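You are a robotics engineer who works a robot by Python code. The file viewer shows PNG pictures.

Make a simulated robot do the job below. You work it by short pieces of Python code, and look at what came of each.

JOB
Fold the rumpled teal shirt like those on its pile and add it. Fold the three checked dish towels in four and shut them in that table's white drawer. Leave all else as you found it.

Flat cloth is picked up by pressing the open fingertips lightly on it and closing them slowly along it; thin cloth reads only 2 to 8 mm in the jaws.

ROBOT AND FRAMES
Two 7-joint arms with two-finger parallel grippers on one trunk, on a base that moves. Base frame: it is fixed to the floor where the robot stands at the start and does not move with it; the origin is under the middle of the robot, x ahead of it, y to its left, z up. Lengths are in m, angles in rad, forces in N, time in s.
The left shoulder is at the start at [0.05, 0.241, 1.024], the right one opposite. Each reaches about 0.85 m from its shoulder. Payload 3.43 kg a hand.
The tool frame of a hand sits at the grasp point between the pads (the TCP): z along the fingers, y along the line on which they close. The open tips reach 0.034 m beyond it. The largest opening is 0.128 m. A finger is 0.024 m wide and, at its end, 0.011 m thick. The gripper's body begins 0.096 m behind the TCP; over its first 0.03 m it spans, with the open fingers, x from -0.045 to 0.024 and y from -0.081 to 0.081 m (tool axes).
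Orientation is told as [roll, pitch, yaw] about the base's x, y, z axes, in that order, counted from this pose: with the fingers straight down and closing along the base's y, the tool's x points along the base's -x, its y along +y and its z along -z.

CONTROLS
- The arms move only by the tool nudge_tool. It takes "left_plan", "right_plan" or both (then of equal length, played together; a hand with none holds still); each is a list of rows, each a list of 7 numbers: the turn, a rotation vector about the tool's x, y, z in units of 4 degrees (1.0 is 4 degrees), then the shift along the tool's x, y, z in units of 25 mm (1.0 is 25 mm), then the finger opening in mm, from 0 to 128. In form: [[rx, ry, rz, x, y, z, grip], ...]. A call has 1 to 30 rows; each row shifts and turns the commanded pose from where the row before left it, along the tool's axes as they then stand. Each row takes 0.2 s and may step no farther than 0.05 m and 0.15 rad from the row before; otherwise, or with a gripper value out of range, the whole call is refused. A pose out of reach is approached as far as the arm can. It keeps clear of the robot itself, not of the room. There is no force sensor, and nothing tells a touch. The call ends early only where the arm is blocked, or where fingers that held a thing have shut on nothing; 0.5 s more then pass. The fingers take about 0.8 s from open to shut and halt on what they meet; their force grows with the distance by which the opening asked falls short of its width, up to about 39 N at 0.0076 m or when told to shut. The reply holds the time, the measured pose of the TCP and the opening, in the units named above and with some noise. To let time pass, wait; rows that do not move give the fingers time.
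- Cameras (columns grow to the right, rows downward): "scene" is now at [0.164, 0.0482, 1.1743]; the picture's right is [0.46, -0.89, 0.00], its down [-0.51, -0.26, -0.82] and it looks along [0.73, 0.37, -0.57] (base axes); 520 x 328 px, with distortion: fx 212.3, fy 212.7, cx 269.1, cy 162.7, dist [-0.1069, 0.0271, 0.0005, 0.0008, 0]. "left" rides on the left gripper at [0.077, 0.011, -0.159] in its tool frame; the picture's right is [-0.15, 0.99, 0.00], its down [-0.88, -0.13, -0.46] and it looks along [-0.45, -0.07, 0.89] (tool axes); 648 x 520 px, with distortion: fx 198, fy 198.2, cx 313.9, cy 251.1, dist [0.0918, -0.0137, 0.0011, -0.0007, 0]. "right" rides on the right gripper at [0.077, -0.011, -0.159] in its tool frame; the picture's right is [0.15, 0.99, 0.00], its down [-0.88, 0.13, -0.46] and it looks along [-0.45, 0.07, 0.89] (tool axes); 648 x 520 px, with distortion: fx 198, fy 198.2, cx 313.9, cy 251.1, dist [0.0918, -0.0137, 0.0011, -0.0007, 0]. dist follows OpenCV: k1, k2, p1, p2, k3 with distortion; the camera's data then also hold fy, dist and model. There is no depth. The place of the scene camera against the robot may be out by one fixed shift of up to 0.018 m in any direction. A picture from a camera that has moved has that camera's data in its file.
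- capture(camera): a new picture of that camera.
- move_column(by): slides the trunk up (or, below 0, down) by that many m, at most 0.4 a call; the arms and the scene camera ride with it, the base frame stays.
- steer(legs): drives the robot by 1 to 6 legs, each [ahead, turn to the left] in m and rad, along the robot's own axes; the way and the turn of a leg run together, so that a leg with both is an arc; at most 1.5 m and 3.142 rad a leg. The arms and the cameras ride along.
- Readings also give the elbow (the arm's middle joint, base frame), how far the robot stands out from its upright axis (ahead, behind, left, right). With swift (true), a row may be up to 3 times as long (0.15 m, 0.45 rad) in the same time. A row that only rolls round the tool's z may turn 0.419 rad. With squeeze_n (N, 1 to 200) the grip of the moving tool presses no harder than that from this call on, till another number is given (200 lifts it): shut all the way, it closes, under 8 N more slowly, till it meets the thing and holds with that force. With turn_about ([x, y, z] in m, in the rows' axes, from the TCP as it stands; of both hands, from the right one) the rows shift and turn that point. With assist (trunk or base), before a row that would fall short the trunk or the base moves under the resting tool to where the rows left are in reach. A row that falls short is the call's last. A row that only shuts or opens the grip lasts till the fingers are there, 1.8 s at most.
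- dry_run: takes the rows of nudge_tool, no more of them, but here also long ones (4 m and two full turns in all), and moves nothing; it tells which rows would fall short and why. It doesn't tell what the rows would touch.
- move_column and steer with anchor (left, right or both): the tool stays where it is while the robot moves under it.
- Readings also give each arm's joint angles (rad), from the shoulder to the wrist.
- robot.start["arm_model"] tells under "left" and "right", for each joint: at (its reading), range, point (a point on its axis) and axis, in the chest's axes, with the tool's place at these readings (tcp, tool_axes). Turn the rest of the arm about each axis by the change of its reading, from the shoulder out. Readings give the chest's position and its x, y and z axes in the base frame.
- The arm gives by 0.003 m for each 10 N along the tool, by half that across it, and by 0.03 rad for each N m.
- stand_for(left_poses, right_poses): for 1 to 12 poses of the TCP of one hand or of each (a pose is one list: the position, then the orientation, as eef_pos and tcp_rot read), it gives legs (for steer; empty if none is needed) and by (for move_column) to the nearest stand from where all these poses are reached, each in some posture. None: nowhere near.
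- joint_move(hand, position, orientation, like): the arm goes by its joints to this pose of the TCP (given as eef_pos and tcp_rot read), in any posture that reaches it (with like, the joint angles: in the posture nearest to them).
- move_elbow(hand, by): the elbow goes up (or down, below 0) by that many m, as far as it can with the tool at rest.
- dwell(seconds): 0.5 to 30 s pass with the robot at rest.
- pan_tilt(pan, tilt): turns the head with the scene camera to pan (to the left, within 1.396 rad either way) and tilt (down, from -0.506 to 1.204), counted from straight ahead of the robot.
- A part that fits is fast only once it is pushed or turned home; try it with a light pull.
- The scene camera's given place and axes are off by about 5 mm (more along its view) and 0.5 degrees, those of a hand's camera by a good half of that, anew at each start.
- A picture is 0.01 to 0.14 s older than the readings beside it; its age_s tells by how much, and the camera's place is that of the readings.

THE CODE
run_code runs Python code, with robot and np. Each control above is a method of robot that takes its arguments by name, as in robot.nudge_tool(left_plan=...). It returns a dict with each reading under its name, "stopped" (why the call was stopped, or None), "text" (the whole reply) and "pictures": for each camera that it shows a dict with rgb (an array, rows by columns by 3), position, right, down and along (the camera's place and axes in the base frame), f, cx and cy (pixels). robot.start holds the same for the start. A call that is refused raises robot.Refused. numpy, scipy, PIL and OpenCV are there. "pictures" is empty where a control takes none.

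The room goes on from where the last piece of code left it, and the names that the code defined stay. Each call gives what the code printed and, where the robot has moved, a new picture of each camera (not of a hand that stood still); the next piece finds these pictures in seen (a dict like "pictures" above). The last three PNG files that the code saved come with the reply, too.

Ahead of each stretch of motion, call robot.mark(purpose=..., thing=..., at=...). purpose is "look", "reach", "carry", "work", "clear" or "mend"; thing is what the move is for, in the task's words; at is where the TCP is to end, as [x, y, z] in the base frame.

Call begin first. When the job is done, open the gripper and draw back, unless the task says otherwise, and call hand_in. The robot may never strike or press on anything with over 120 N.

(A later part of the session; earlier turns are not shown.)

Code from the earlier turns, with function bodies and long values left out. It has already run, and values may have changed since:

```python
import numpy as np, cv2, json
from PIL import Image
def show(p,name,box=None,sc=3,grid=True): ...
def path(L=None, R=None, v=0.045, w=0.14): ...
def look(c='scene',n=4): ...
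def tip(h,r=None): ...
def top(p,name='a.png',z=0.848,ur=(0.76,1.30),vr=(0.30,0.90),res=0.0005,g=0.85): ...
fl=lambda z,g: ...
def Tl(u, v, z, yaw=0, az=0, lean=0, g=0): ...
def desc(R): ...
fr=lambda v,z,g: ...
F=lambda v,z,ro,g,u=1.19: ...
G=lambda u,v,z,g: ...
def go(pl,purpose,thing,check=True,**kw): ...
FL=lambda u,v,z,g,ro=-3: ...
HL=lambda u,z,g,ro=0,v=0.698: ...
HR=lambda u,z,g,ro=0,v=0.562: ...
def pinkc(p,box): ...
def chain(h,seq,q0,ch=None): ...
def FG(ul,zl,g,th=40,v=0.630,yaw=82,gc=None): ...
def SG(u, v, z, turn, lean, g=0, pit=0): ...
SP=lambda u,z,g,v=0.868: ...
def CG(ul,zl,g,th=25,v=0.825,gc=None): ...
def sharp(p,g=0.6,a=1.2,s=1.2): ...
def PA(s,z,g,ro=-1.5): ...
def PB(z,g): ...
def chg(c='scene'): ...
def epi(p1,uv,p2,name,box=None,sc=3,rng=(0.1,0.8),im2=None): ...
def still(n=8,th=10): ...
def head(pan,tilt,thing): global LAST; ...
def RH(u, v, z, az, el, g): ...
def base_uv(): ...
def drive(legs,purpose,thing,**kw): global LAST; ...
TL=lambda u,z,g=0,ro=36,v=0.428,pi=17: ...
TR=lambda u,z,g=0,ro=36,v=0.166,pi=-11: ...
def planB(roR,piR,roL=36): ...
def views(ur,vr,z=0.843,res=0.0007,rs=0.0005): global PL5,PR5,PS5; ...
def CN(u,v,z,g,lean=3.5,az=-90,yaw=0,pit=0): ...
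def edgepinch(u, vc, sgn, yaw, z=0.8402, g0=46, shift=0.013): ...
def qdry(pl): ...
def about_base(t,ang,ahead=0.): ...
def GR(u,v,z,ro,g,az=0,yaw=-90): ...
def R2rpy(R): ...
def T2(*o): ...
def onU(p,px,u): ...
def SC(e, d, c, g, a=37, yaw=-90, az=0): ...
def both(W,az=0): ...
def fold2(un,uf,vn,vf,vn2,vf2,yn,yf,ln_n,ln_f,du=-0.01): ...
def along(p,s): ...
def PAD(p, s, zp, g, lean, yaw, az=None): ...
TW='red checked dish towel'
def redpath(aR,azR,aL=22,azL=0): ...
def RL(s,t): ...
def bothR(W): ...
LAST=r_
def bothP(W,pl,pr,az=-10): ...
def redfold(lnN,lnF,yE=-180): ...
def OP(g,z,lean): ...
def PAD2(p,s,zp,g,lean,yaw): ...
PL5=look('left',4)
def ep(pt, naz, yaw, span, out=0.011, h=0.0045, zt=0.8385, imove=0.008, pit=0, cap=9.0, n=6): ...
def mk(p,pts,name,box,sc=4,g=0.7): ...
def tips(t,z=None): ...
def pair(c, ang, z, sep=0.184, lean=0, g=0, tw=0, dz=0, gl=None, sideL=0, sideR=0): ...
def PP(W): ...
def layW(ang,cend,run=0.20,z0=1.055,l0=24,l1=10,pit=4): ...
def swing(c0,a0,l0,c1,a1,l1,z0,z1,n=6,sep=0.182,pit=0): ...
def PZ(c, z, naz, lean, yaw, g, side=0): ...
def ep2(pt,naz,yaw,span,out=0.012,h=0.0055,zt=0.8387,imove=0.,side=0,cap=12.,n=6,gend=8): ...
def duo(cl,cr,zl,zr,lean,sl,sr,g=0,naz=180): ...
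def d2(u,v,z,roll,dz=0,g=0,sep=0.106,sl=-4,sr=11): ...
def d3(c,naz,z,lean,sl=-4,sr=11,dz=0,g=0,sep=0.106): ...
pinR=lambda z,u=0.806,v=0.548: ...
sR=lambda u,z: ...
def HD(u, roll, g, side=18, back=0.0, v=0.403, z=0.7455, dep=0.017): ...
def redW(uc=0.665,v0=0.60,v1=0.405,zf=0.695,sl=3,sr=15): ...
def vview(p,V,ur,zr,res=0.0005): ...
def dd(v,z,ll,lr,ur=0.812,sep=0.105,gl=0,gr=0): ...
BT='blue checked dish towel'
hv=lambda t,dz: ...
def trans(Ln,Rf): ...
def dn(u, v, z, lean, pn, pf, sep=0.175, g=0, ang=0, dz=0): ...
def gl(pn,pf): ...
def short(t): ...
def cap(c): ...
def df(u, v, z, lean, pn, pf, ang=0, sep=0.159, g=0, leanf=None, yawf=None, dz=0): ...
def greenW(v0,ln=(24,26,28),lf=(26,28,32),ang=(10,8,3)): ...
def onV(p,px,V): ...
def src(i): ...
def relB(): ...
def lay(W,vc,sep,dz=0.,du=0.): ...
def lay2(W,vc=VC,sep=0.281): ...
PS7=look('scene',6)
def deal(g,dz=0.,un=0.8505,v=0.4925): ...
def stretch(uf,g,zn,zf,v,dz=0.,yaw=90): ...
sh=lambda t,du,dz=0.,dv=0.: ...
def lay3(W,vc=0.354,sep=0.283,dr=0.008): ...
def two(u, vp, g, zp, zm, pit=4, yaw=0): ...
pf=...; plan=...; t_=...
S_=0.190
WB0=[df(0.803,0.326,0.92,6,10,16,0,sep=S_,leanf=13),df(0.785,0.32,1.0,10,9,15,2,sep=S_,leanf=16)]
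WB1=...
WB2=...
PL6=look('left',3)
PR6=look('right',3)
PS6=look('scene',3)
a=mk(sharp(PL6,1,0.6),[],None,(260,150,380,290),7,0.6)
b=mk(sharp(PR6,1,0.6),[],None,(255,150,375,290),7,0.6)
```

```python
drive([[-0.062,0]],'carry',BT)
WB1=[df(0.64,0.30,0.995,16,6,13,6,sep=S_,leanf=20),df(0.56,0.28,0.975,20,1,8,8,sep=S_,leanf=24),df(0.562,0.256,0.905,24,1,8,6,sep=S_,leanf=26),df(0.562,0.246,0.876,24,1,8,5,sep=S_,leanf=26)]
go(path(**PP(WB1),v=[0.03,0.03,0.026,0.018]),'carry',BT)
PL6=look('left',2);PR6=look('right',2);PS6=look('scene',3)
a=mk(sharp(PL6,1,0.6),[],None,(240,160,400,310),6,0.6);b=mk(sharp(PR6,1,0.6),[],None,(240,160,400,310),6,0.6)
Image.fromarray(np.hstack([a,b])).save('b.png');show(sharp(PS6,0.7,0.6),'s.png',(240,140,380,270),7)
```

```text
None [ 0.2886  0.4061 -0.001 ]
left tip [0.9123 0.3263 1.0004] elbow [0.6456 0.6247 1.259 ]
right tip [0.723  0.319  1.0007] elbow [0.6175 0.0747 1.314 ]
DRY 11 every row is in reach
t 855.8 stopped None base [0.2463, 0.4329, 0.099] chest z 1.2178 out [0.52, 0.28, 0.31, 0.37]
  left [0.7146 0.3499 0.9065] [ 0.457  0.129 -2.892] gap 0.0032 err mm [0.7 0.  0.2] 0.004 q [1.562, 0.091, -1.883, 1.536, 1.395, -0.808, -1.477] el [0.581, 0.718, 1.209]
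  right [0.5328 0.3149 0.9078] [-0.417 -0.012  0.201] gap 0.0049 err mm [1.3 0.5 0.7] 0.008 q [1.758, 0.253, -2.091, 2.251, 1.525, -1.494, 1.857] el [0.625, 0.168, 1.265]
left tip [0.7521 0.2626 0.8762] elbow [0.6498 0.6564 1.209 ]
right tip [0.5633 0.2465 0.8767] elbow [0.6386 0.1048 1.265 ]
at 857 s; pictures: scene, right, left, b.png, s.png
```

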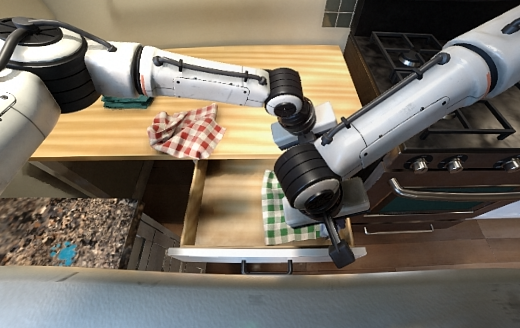

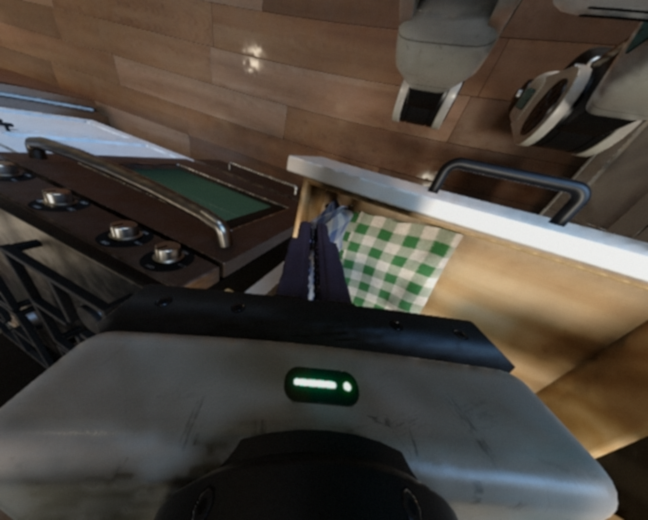

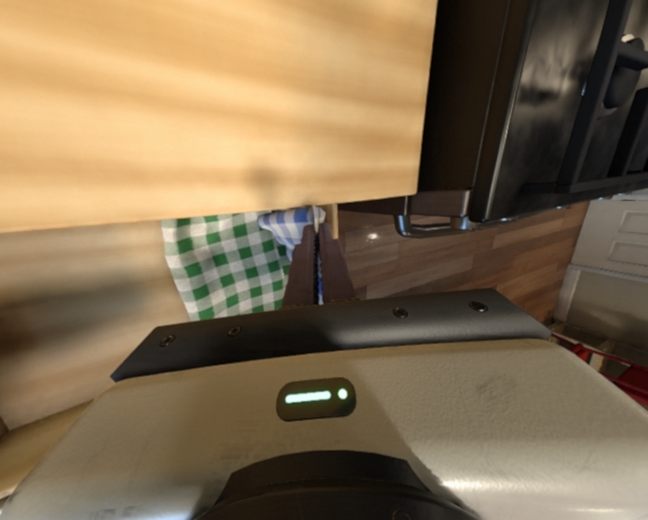

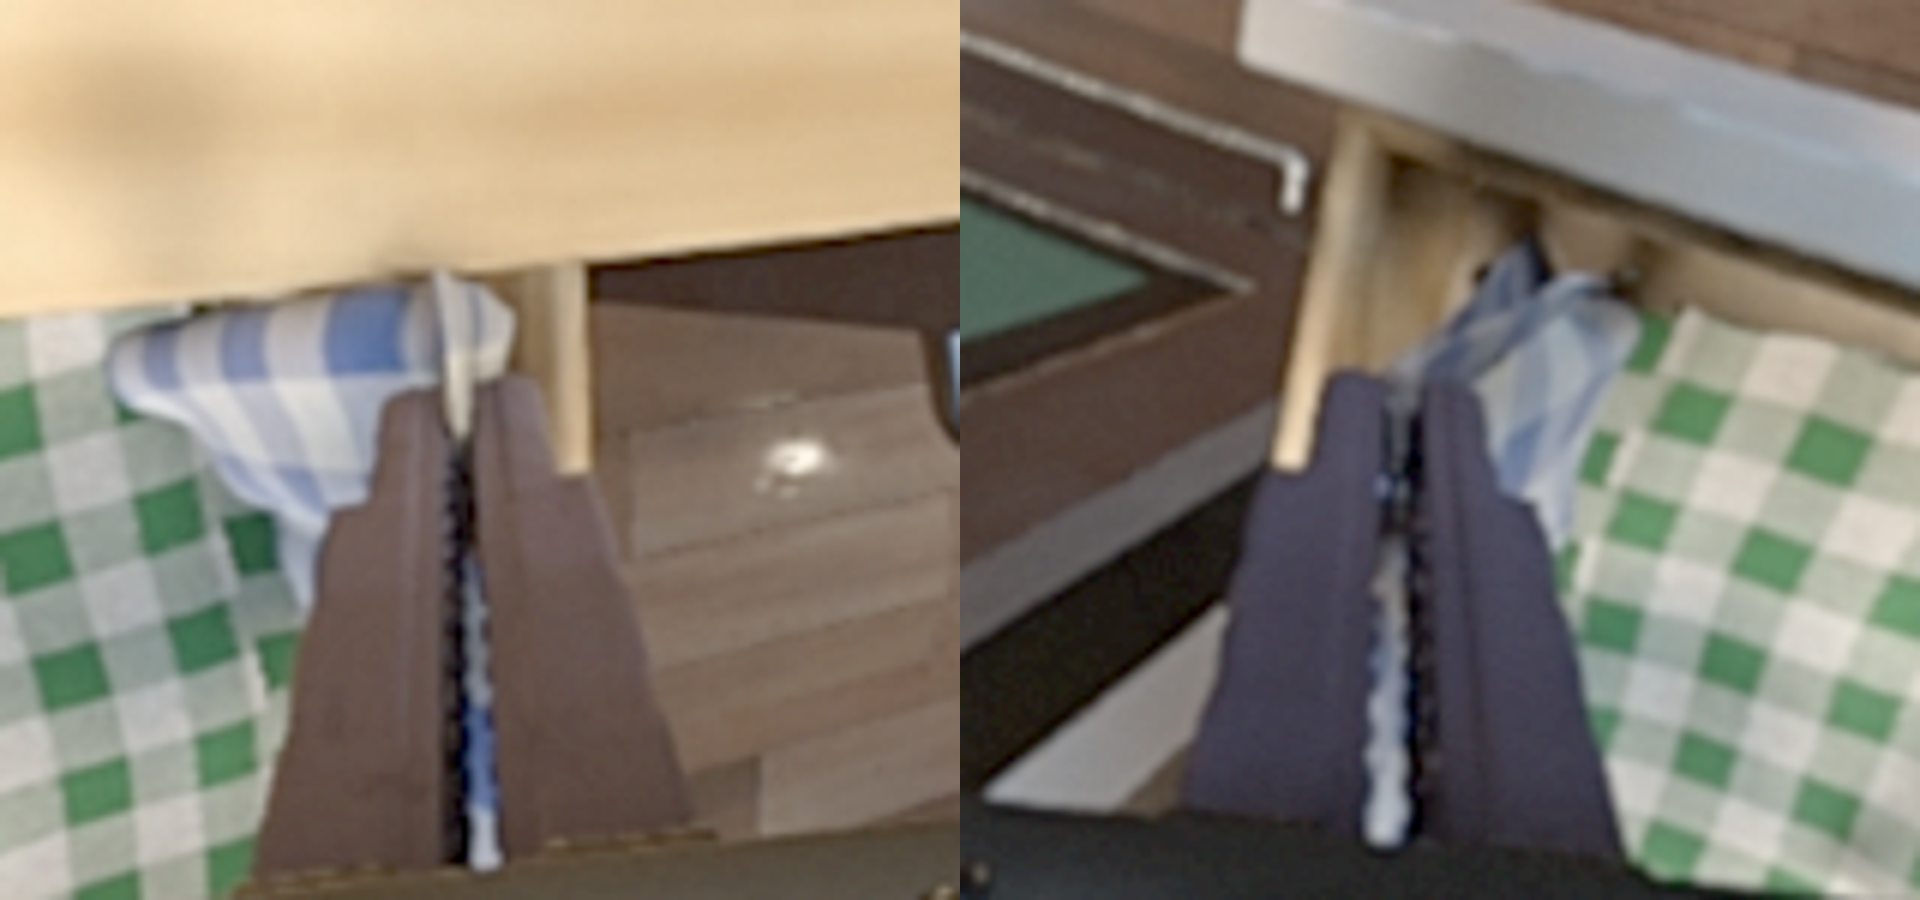

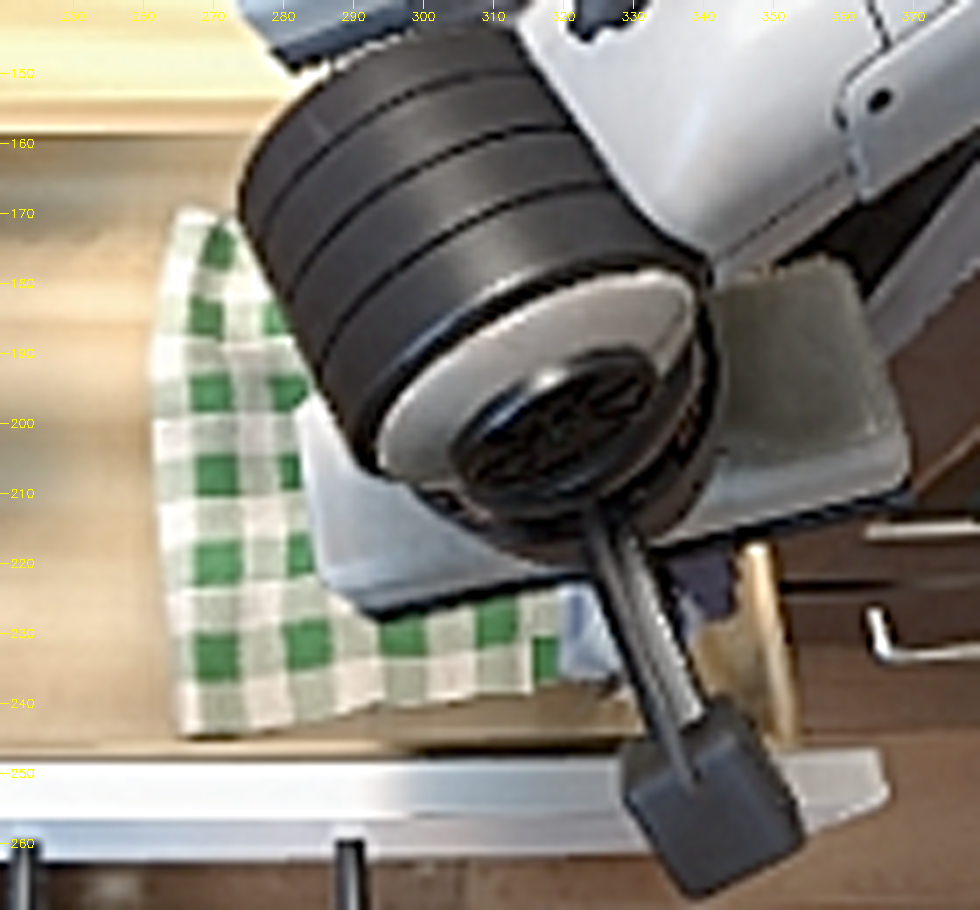

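```python
WB2=[df(0.563,0.248,0.862,24,1,8,-1,sep=S_,leanf=27),df(0.564,0.275,0.842,25,1,8,0,sep=S_,leanf=28),df(0.564,0.31,0.817,26,1,9,2,sep=S_,leanf=29),df(0.564,0.358,0.772,27,1,10,3,sep=S_,leanf=31),df(0.564,0.392,0.746,27,1,10,2,sep=S_,leanf=33)]
go(path(**PP(WB2),v=[0.014,0.02,0.024,0.026,0.018]),'carry',BT)
PL6=look('left',2);PR6=look('right',2);PS6=look('scene',3)
a=mk(sharp(PL6,1,0.6),[],None,(270,160,450,310),5,0.6);b=mk(sharp(PR6,1,0.6),[],None,(190,160,370,310),5,0.55)
Image.fromarray(np.hstack([a,b])).save('b.png');top(PS6,'t.png',0.735,(0.50,0.82),(0.18,0.46),0.0004,0.6);
```

```text
DRY 13 every row is in reach
t 859.7 stopped None base [0.2463, 0.4329, 0.099] chest z 1.2157 out [0.52, 0.28, 0.44, 0.3]
  left [0.7036 0.489  0.7745] [ 0.58   0.148 -2.911] gap 0.0032 err mm [ 1.6 -0.2  0.4] 0.003 q [1.332, 0.469, -2.068, 1.606, 1.204, -0.394, -1.707] el [0.534, 0.83, 1.139]
  right [0.5207 0.4625 0.7772] [-0.468 -0.017  0.141] gap 0.0049 err mm [1.3 0.9 0.9] 0.004 q [1.29, -0.234, -2.093, 1.518, 1.401, -1.576, 1.824] el [0.592, 0.315, 1.124]
left tip [0.7555 0.3984 0.7464] elbow [0.6142 0.7725 1.139 ]
right tip [0.5654 0.3929 0.7469] elbow [0.6205 0.2543 1.124 ]
at 860 s; pictures: scene, right, left, b.png, t.png
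```

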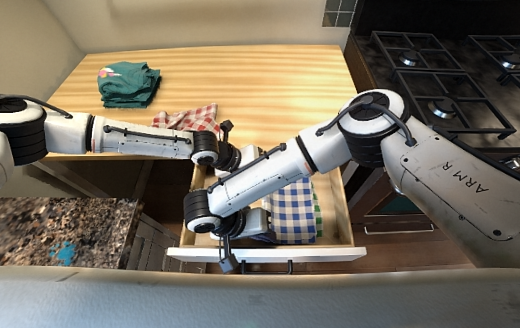

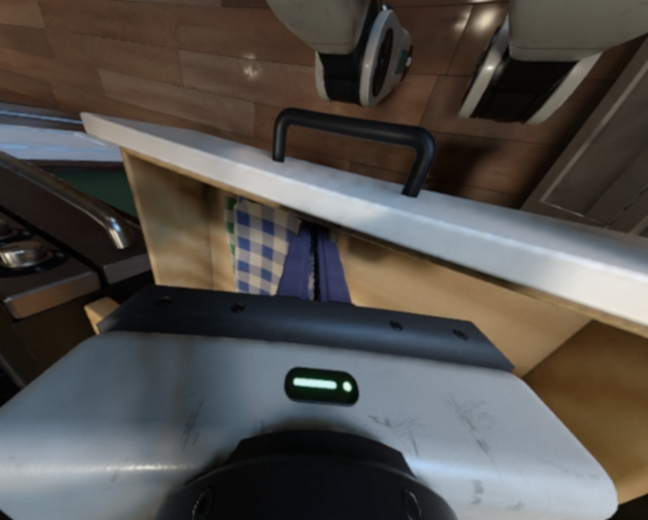

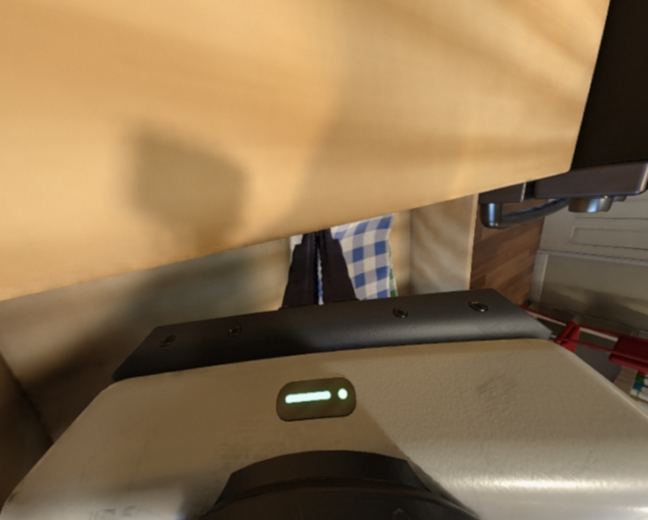

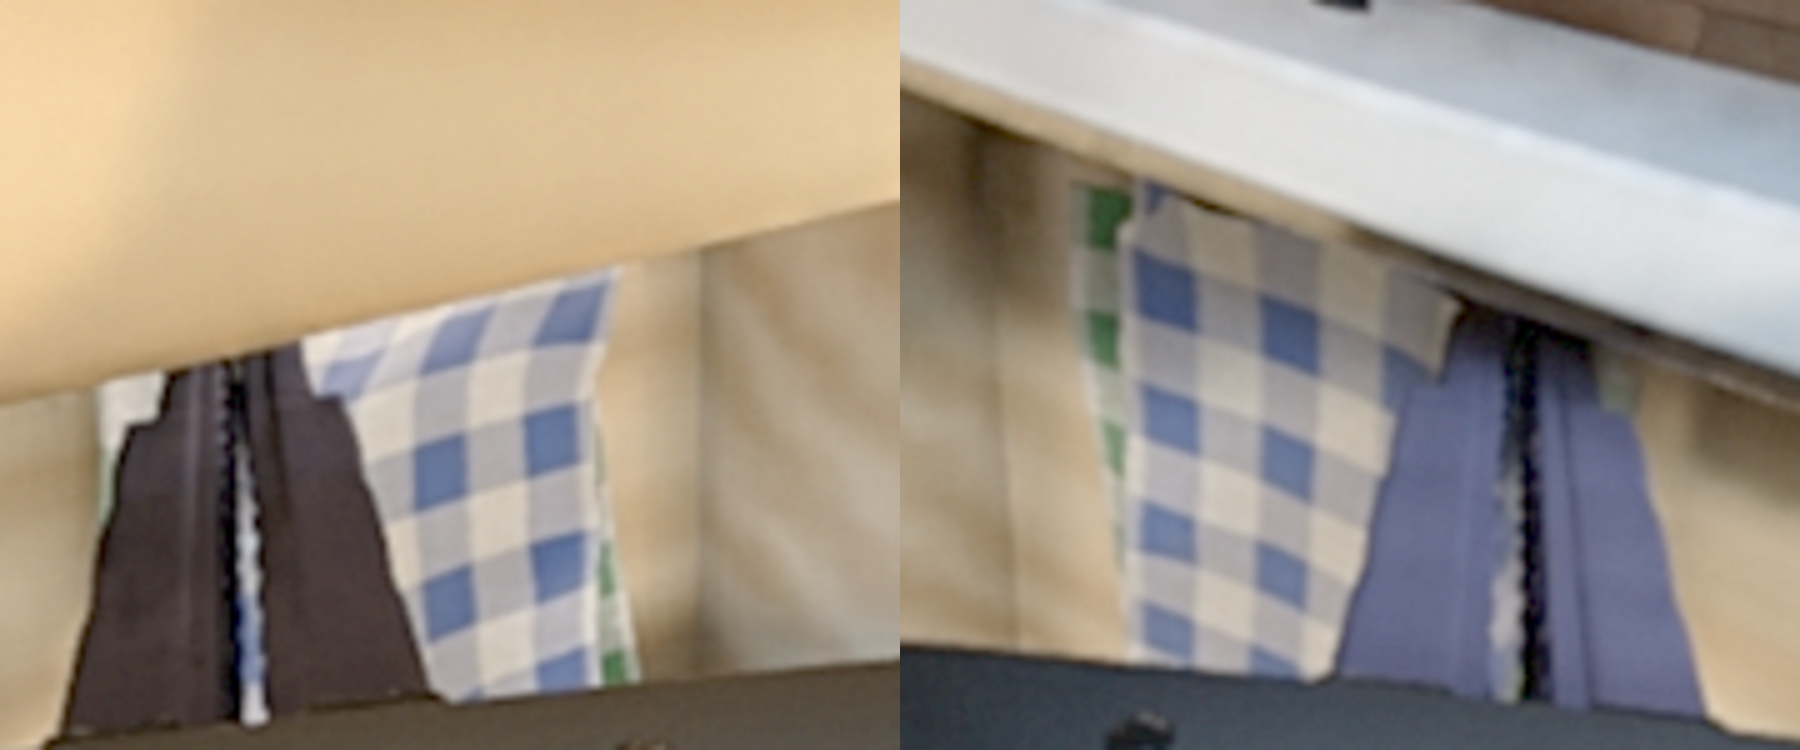

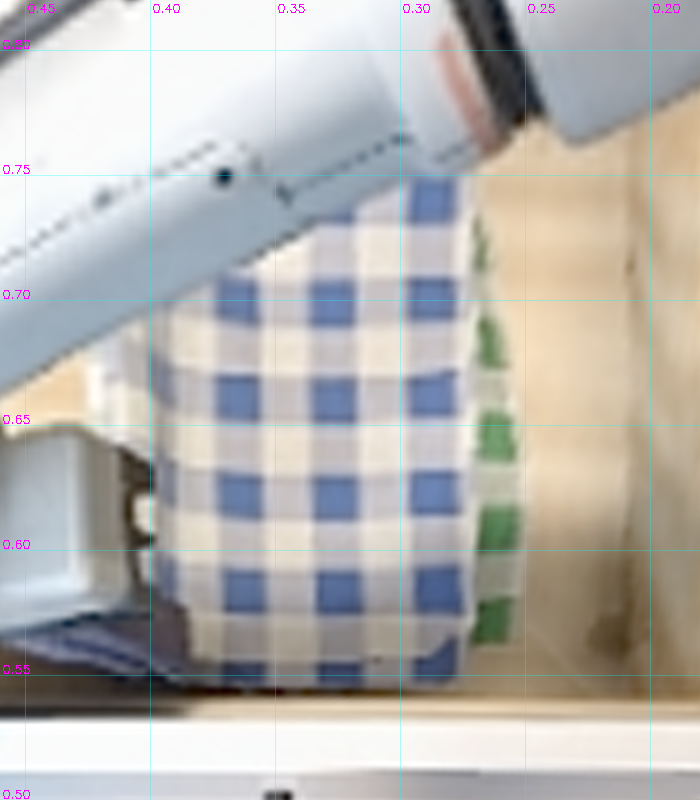

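```python
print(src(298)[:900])
top(PS7,'t.png',0.848,(0.74,1.04),(0.48,0.86),0.0004,0.8);
PLr=PL5
top(PL5,'a.png',0.848,(0.74,1.04),(0.48,0.86),0.0004,0.7);
```

```text
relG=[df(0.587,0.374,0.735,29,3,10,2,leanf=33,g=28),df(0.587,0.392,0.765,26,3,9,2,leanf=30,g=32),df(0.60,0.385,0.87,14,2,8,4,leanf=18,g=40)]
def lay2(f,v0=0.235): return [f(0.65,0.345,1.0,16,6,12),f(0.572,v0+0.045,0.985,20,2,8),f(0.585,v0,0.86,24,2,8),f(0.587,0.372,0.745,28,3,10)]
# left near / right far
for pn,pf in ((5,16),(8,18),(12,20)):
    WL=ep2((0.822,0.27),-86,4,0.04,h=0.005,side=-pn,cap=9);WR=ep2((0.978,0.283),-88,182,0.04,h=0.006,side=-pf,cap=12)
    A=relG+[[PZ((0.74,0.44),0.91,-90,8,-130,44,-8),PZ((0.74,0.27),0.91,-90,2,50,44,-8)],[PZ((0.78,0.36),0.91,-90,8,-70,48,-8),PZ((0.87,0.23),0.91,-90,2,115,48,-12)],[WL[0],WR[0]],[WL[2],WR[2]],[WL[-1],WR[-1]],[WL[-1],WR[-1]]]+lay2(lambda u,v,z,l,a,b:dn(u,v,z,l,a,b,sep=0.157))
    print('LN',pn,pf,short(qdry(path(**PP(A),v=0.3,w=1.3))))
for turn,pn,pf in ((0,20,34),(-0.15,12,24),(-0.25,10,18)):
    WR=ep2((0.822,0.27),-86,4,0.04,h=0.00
at 860 s; pictures: t.png, a.png
```

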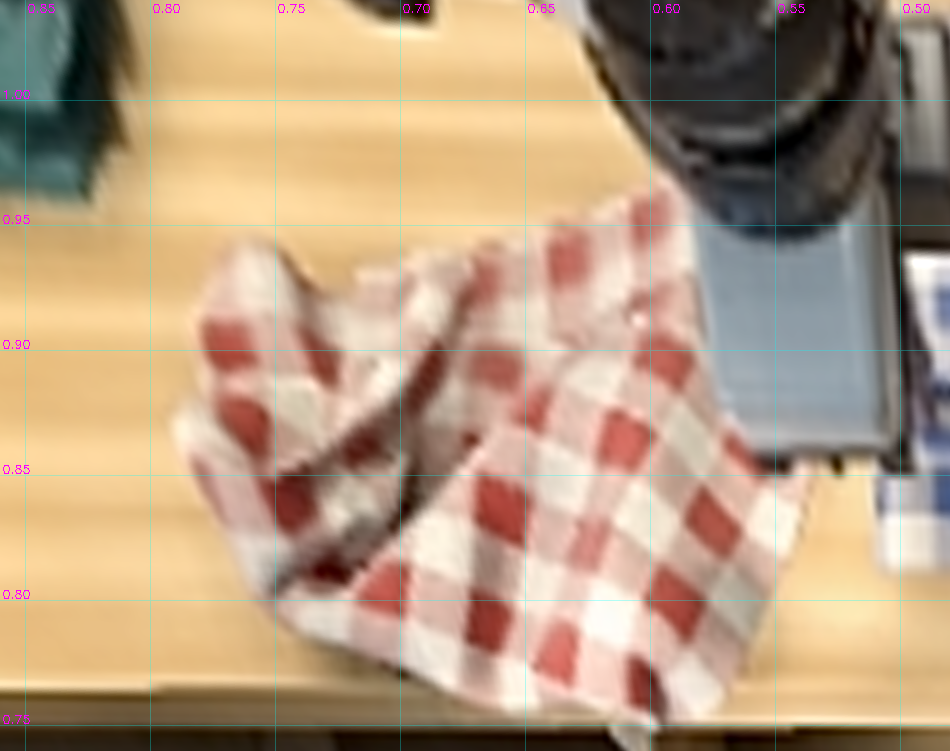

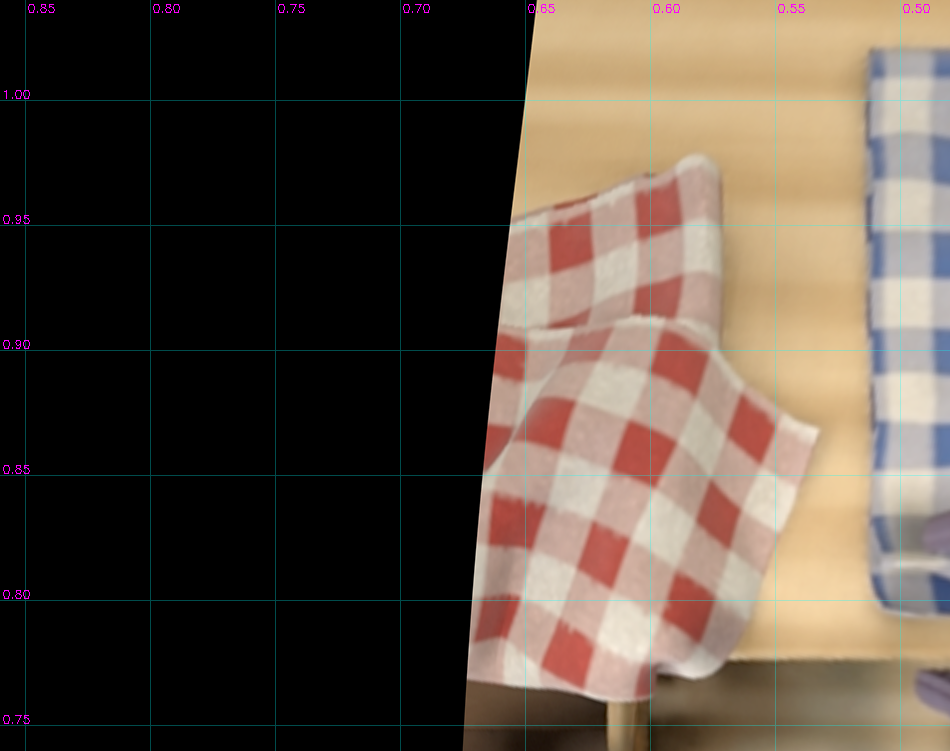

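```python
relB=[df(0.564,0.396,0.756,27,1,10,2,sep=S_,leanf=33,g=26),df(0.564,0.412,0.786,25,1,9,2,sep=S_,leanf=30,g=30),df(0.575,0.405,0.875,14,2,8,4,sep=S_,leanf=18,g=36)]
nxt=[[PZ((0.79,0.50),0.93,-90,8,-140,38,-10),PZ((0.63,0.36),0.90,-90,2,12,38,-4)],[Tl(0.83,0.59,0.95,-100,0,10,38),Tl(0.68,0.33,0.91,20,20,8,38)]]
pl=path(**PP(relB+nxt),v=[0.012,0.02,0.035,0.04,0.04])
t_=short(qdry(pl));print(t_)
if t_=='OK':
    go(pl,'clear',BT)
    PL6=look('left',4);PR6=look('right',4);PS6=look('scene',4)
    Image.fromarray(np.hstack([top(p,None,0.738,(0.50,0.84),(0.20,0.48),0.0004,0.65) for p in (PS6,PR6)])).save('a.png')
    Image.fromarray(np.hstack([top(p,None,0.848,(0.73,1.02),(0.50,0.84),0.0004,0.7) for p in (PL6,PS6)])).save('b.png')
```

```text
OK
DRY 16 every row is in reach
t 863.7 stopped None base [0.2463, 0.4329, 0.099] chest z 1.2141 out [0.59, 0.28, 0.47, 0.45]
  left [0.7623 0.6698 0.9834] [ 0.169  0.026 -1.648] gap 0.0362 err mm [ 1.2  0.5 -0.1] 0.007 q [1.943, 0.588, -2.094, 1.621, 1.733, -1.154, -0.791] el [0.509, 0.861, 1.302]
  right [0.6404 0.3948 0.9445] [ 0.002 -0.14   0.45 ] gap 0.0374 err mm [1.  0.6 0.8] 0.002 q [1.606, 0.548, -1.731, 2.073, 1.398, -1.377, 1.196] el [0.607, 0.082, 1.22]
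left tip [0.8311 0.5902 0.9499] elbow [0.5924 0.8059 1.302 ]
right tip [0.681  0.3306 0.9108] elbow [0.6122 0.021  1.22  ]
at 864 s; pictures: scene, right, left, a.png, b.png
```

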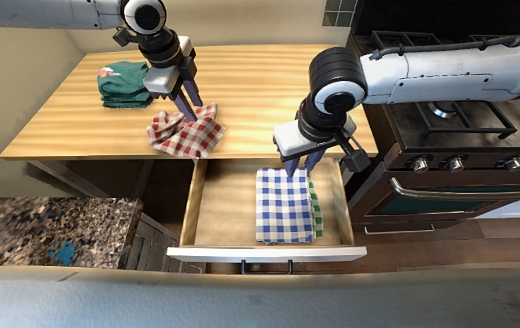

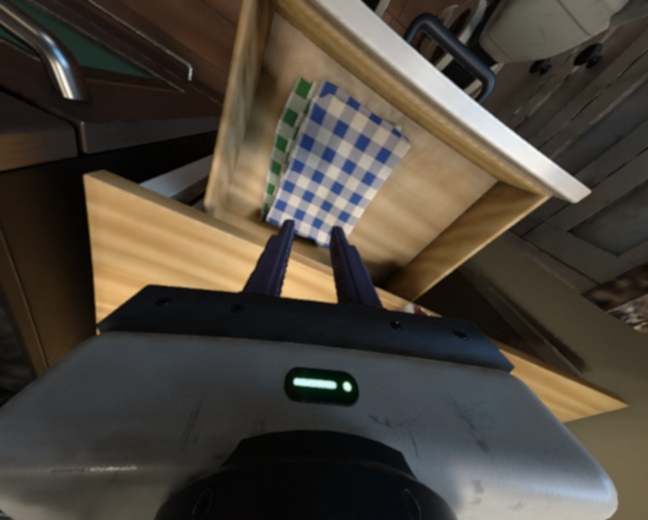

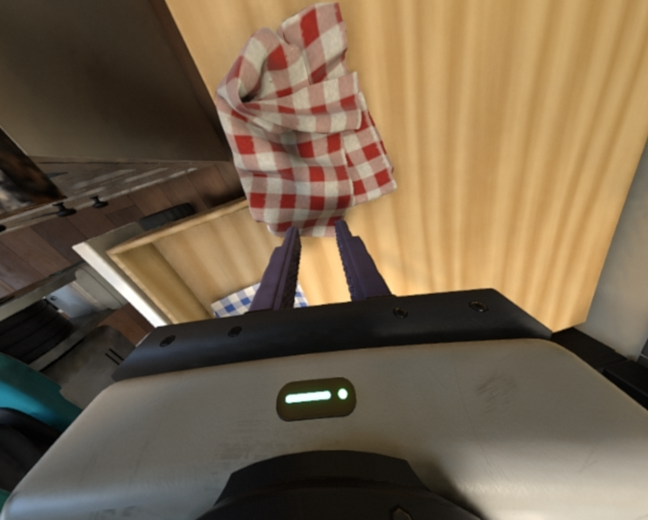

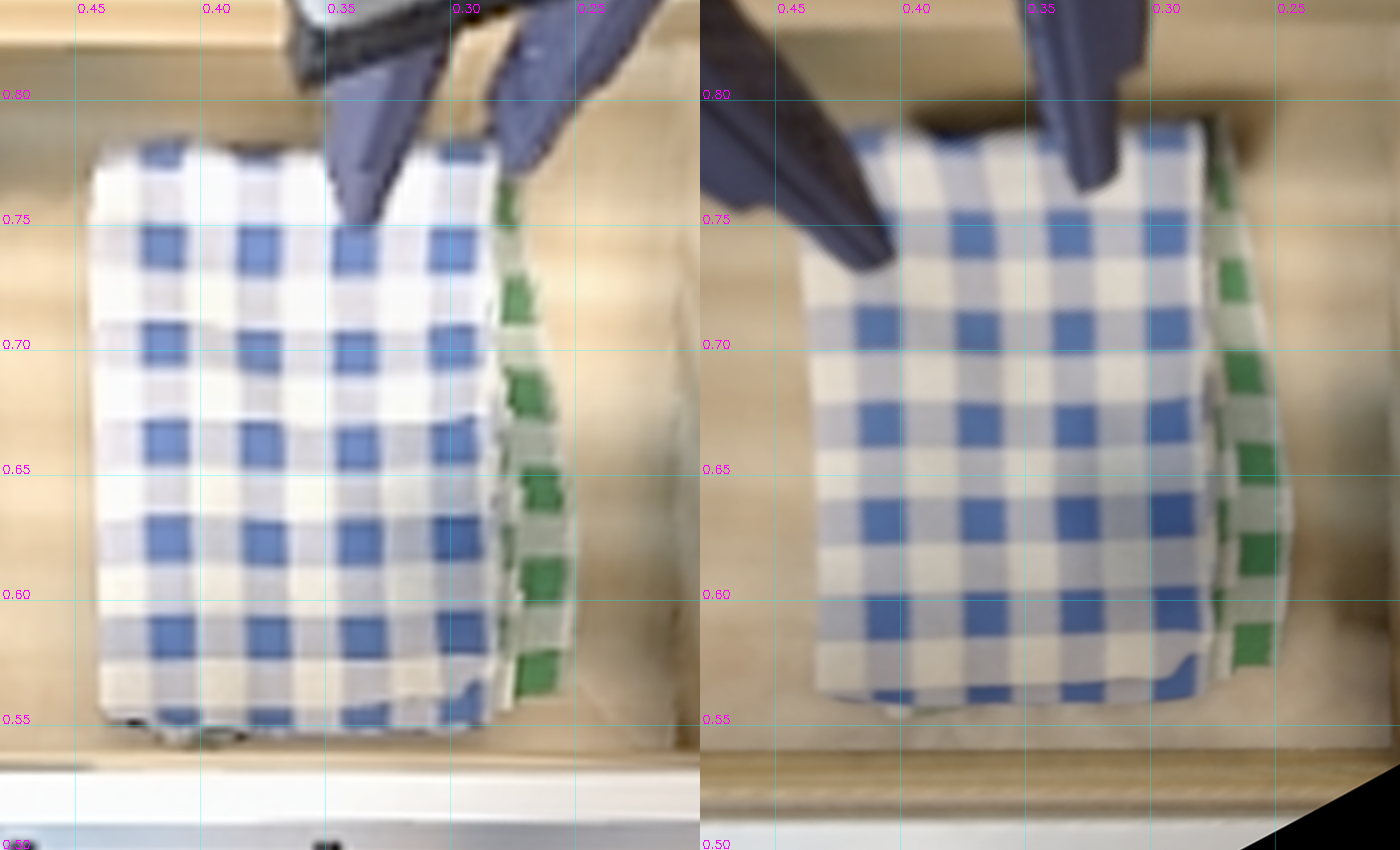

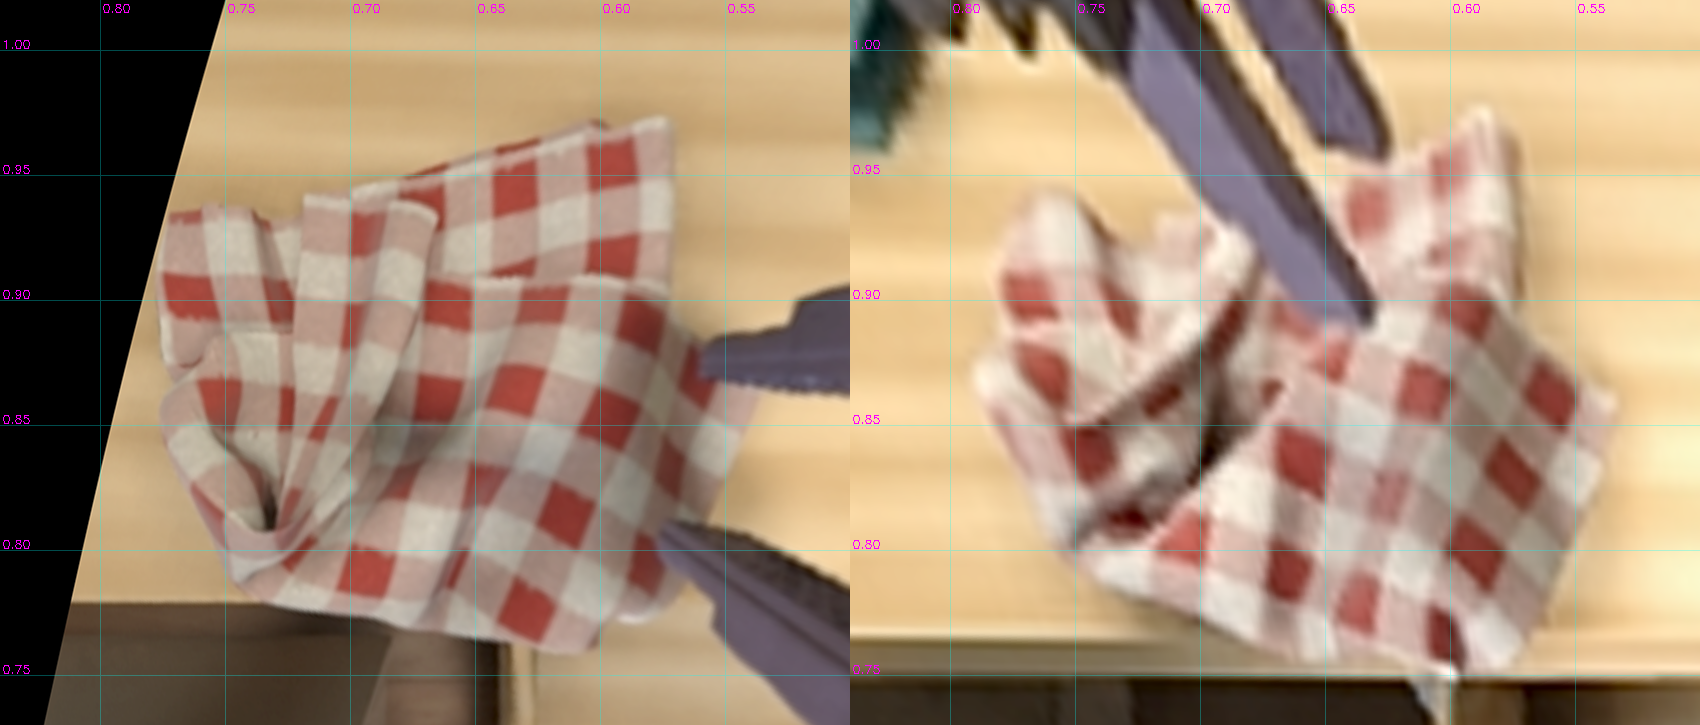

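```python
mk(sharp(PL6,0.7,0.6),[],'b.png',(200,0,420,260),4,0.8)
for pf in (8,14,20):
  for ahead in (0,0.06):
    WR=ep2((0.876,0.546),150,60,0.024,h=0.003,zt=0.8388,side=pf,cap=8)
    Lw=Tl(0.80,0.78,1.0,-90,-30,20,38)
    W=[[Lw,Tl(0.80,0.45,0.93,45,60,10,38)],[Lw,WR[0]],[Lw,WR[2]],[Lw,WR[-1]]]
    W=[[about_base(x,0,ahead) for x in w] for w in W]
    print(pf,ahead,short(qdry(path(**PP(W),v=0.1,w=0.4))))
```

```text
8 0 [('right hand', '5, 6, 7', "the arm would meet the robot's body", '0.033 m')]
8 0.06 OK
14 0 [('right hand', '5, 6, 7', "the arm would meet the robot's body", '0.009 m')]
14 0.06 OK
20 0 OK
20 0.06 OK
at 864 s; pictures: scene, b.png
```

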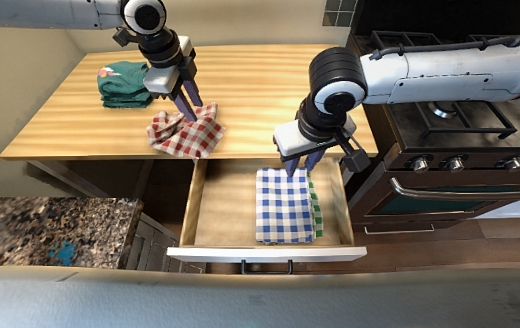

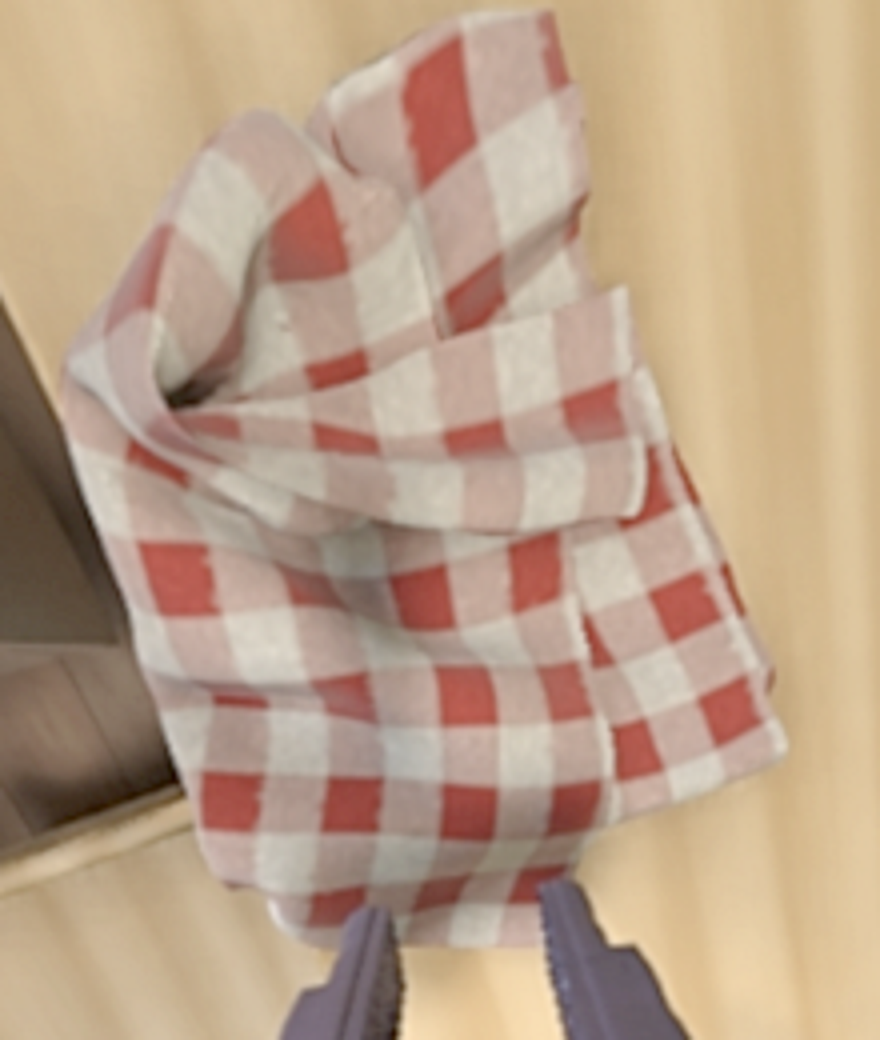

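```python
WR=ep2((0.853,0.5395),70,160,0.025,h=0.0035,zt=0.8388,side=9,cap=8)
Lw=Tl(0.80,0.76,1.0,-90,-40,22,38)
W=[[Tl(0.84,0.68,0.98,-95,-20,16,38),Tl(0.79,0.42,0.925,90,45,10,38)],[Lw,WR[0]]]
t_=short(qdry(path(**PP([[about_base(x,0,0.06) for x in w] for w in W+[[Lw,WR[2]],[Lw,WR[-1]]]]),v=0.06,w=0.3)));print(t_)
if t_=='OK':
    drive([[0.06,0]],'reach',TW)
    go(path(**PP(W),v=0.04,w=0.15),'reach',TW)
    PR6=look('right',4)
    mk(sharp(PR6,1,0.6),tips(WR[2]),'b.png',(220,150,400,310),6,0.65)
```

```text
OK
None [ 0.3483  0.4058 -0.005 ]
left tip [0.8921 0.5884 0.9493] elbow [0.6546 0.8047 1.302 ]
right tip [0.742  0.33   0.9105] elbow [0.6725 0.021  1.22  ]
DRY 18 every row is in reach
t 869.6 stopped None base [0.3064, 0.4385, 0.095] chest z 1.2159 out [0.56, 0.28, 0.61, 0.3]
  left [0.7093 0.844  1.0322] [ 0.302 -0.239 -1.506] gap 0.0362 err mm [-0.3  0.8  0.7] 0.005 q [2.155, 1.457, -2.079, 1.981, 1.724, -1.237, -1.066] el [0.353, 0.995, 1.237]
  right [0.7906 0.6272 0.9161] [-0.073  0.159  2.876] gap 0.0374 err mm [-0.1 -0.   0.3] 0.006 q [1.524, -0.281, -1.763, 0.955, 1.473, -1.332, -1.518] el [0.66, 0.338, 1.198]
left tip [0.7999 0.7609 1.0007] elbow [0.4506 0.9548 1.237 ]
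right tip [0.8552 0.5455 0.8826] elbow [0.6904 0.2704 1.198 ]
at 870 s; pictures: scene, right, left, b.png
```

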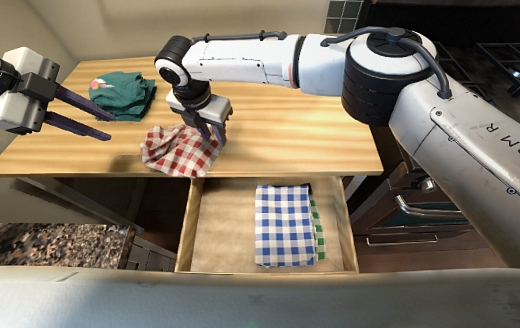

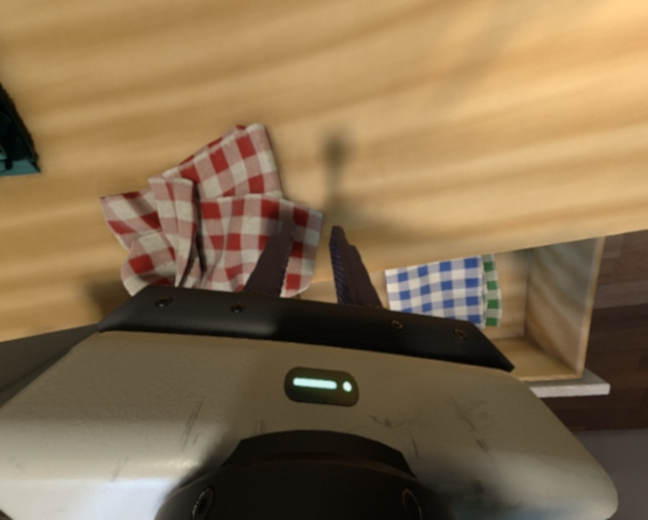

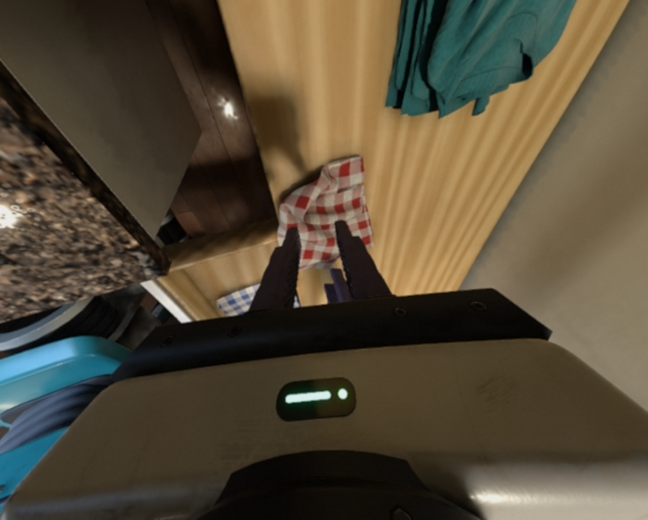

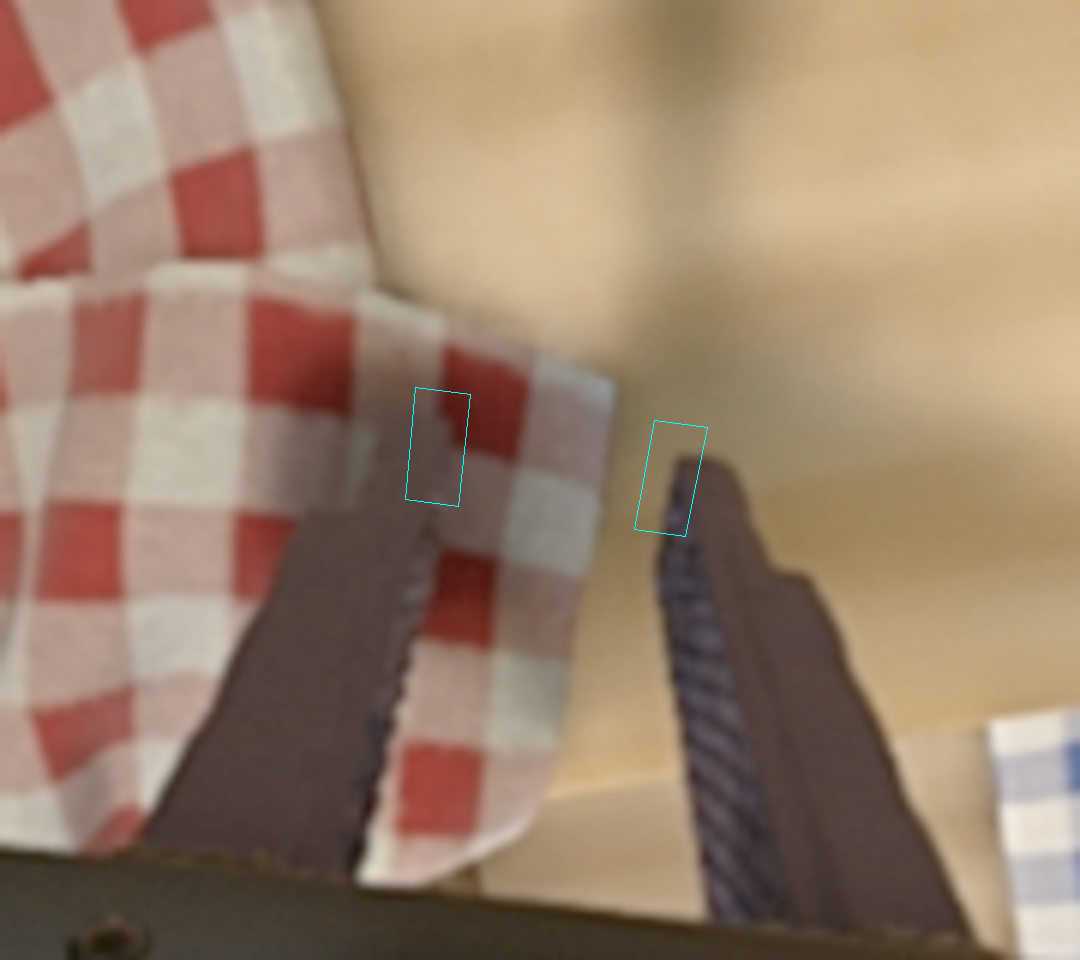

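```python
WR=ep2((0.853,0.5365),70,160,0.025,h=0.0035,zt=0.8388,side=9,cap=8)
go(path(R=WR[1:],v=[0.02,0.012]+[0.02]*7),'reach',TW)
if LAST['right_finger_gap']>0.001:
    R=[PZ((0.86,0.556),0.87,70,9,160,0,9),PZ((0.86,0.55),0.93,70,10,162,0,12)]
    go(path(R=R,v=[0.012,0.026]),'carry',TW)
PR6=look('right',3)
mk(sharp(PR6,1,0.6),[],'b.png',(240,160,390,310),6,0.6)
R=[PZ((0.86,0.52),1.10,70,10,168,0,20),PZ((0.87,0.47),1.30,70,8,175,0,26),PZ((0.88,0.44),1.40,70,6,178,0,30)]
print(short(qdry(path(R=R,v=0.04))))
```

```text
DRY 11 every row is in reach
t 871.9 stopped None base [0.3064, 0.4386, 0.095] chest z 1.2141 out [0.56, 0.28, 0.61, 0.3]
  left [0.709  0.8441 1.0323] [ 0.302 -0.239 -1.506] gap 0.0362 err mm [-0.6  0.9  0.8] 0.005 q [2.176, 1.456, -2.096, 1.981, 1.73, -1.239, -1.066] el [0.353, 0.995, 1.236]
  right [0.7941 0.6361 0.8767] [-0.138  0.155  2.873] gap 0.0017 err mm [ 0.  -0.   1.4] 0.004 q [1.459, -0.279, -1.813, 0.935, 1.442, -1.204, -1.513] el [0.659, 0.337, 1.176]
left tip [0.7996 0.7611 1.0008] elbow [0.4506 0.9548 1.236 ]
right tip [0.8602 0.5561 0.8434] elbow [0.6894 0.2695 1.176 ]
DRY 6 every row is in reach
t 873.8 stopped None base [0.3064, 0.4385, 0.095] chest z 1.2129 out [0.55, 0.28, 0.61, 0.3]
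  left [0.7091 0.8438 1.0321] [ 0.302 -0.239 -1.506] gap 0.0362 err mm [-0.5  0.6  0.6] 0.005 q [2.178, 1.456, -2.094, 1.981, 1.731, -1.241, -1.066] el [0.353, 0.995, 1.235]
  right [0.7923 0.6293 0.9626] [-0.182  0.213  2.887] gap 0.0017 err mm [-0.2  0.3 -0.1] 0.004 q [1.637, -0.182, -1.744, 1.164, 1.466, -1.276, -1.428] el [0.672, 0.309, 1.229]
left tip [0.7996 0.7608 1.0006] elbow [0.4506 0.9548 1.235 ]
right tip [0.8599 0.5504 0.9299] elbow [0.6995 0.2404 1.229 ]
OK
at 874 s; pictures: scene, right, b.png
```

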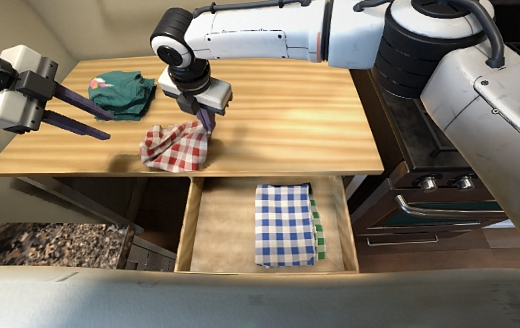

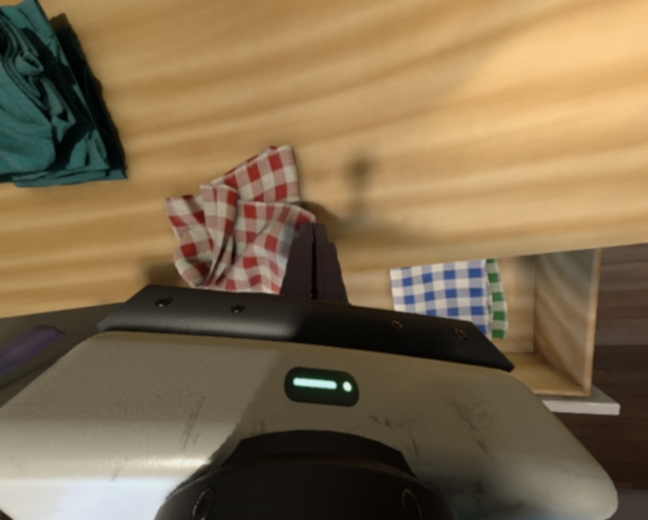

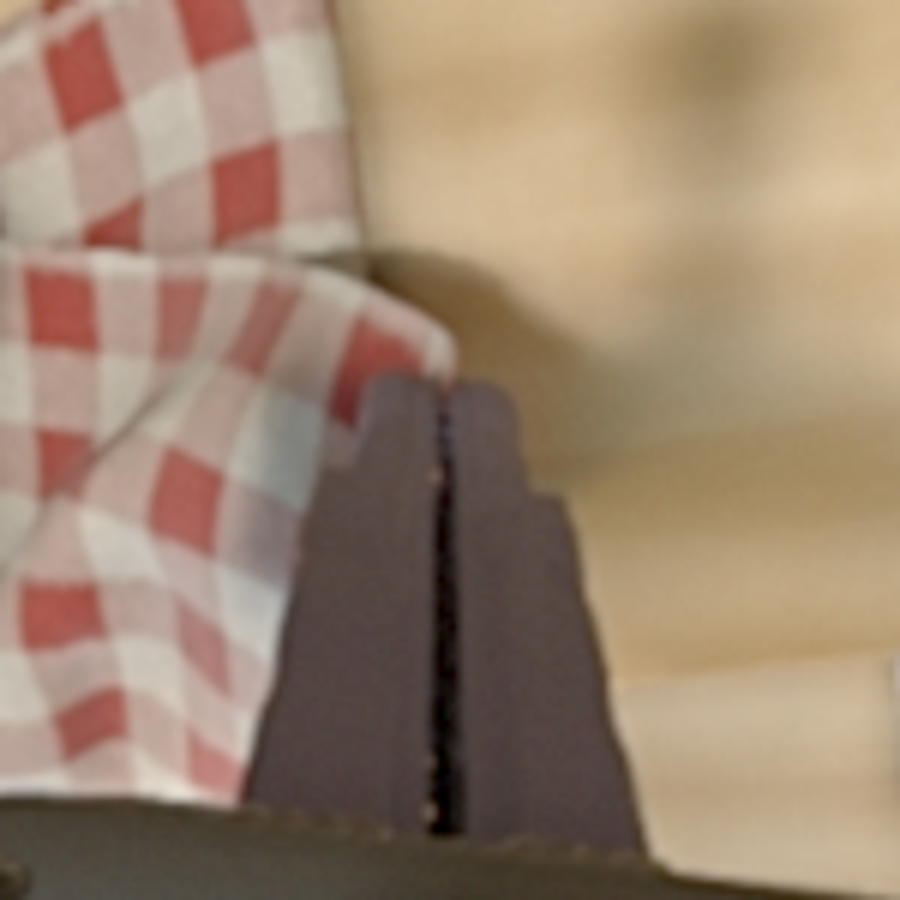

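```python
R=[PZ((0.885,0.55),1.10,70,12,168,0,22),PZ((0.905,0.53),1.27,70,12,175,0,30),PZ((0.91,0.51),1.39,70,10,178,0,36)]
pl=path(R=R,v=[0.035,0.035,0.028])
t_=short(qdry(pl));print(t_)
if t_=='OK':
    go(pl,'carry',TW);still()
    PS6=look('scene',3);PL6=look('left',3);PR6=look('right',3)
    show(sharp(PS6,0.7,0.6),'s.png',(120,0,300,190),5)
    mk(sharp(PR6,1,0.6),[],'b.png',(240,160,400,310),6,0.6)
```

```text
[('right hand', '14, 15', "the arm would meet the robot's body", '0.024 m')]
at 874 s; pictures: scene
```

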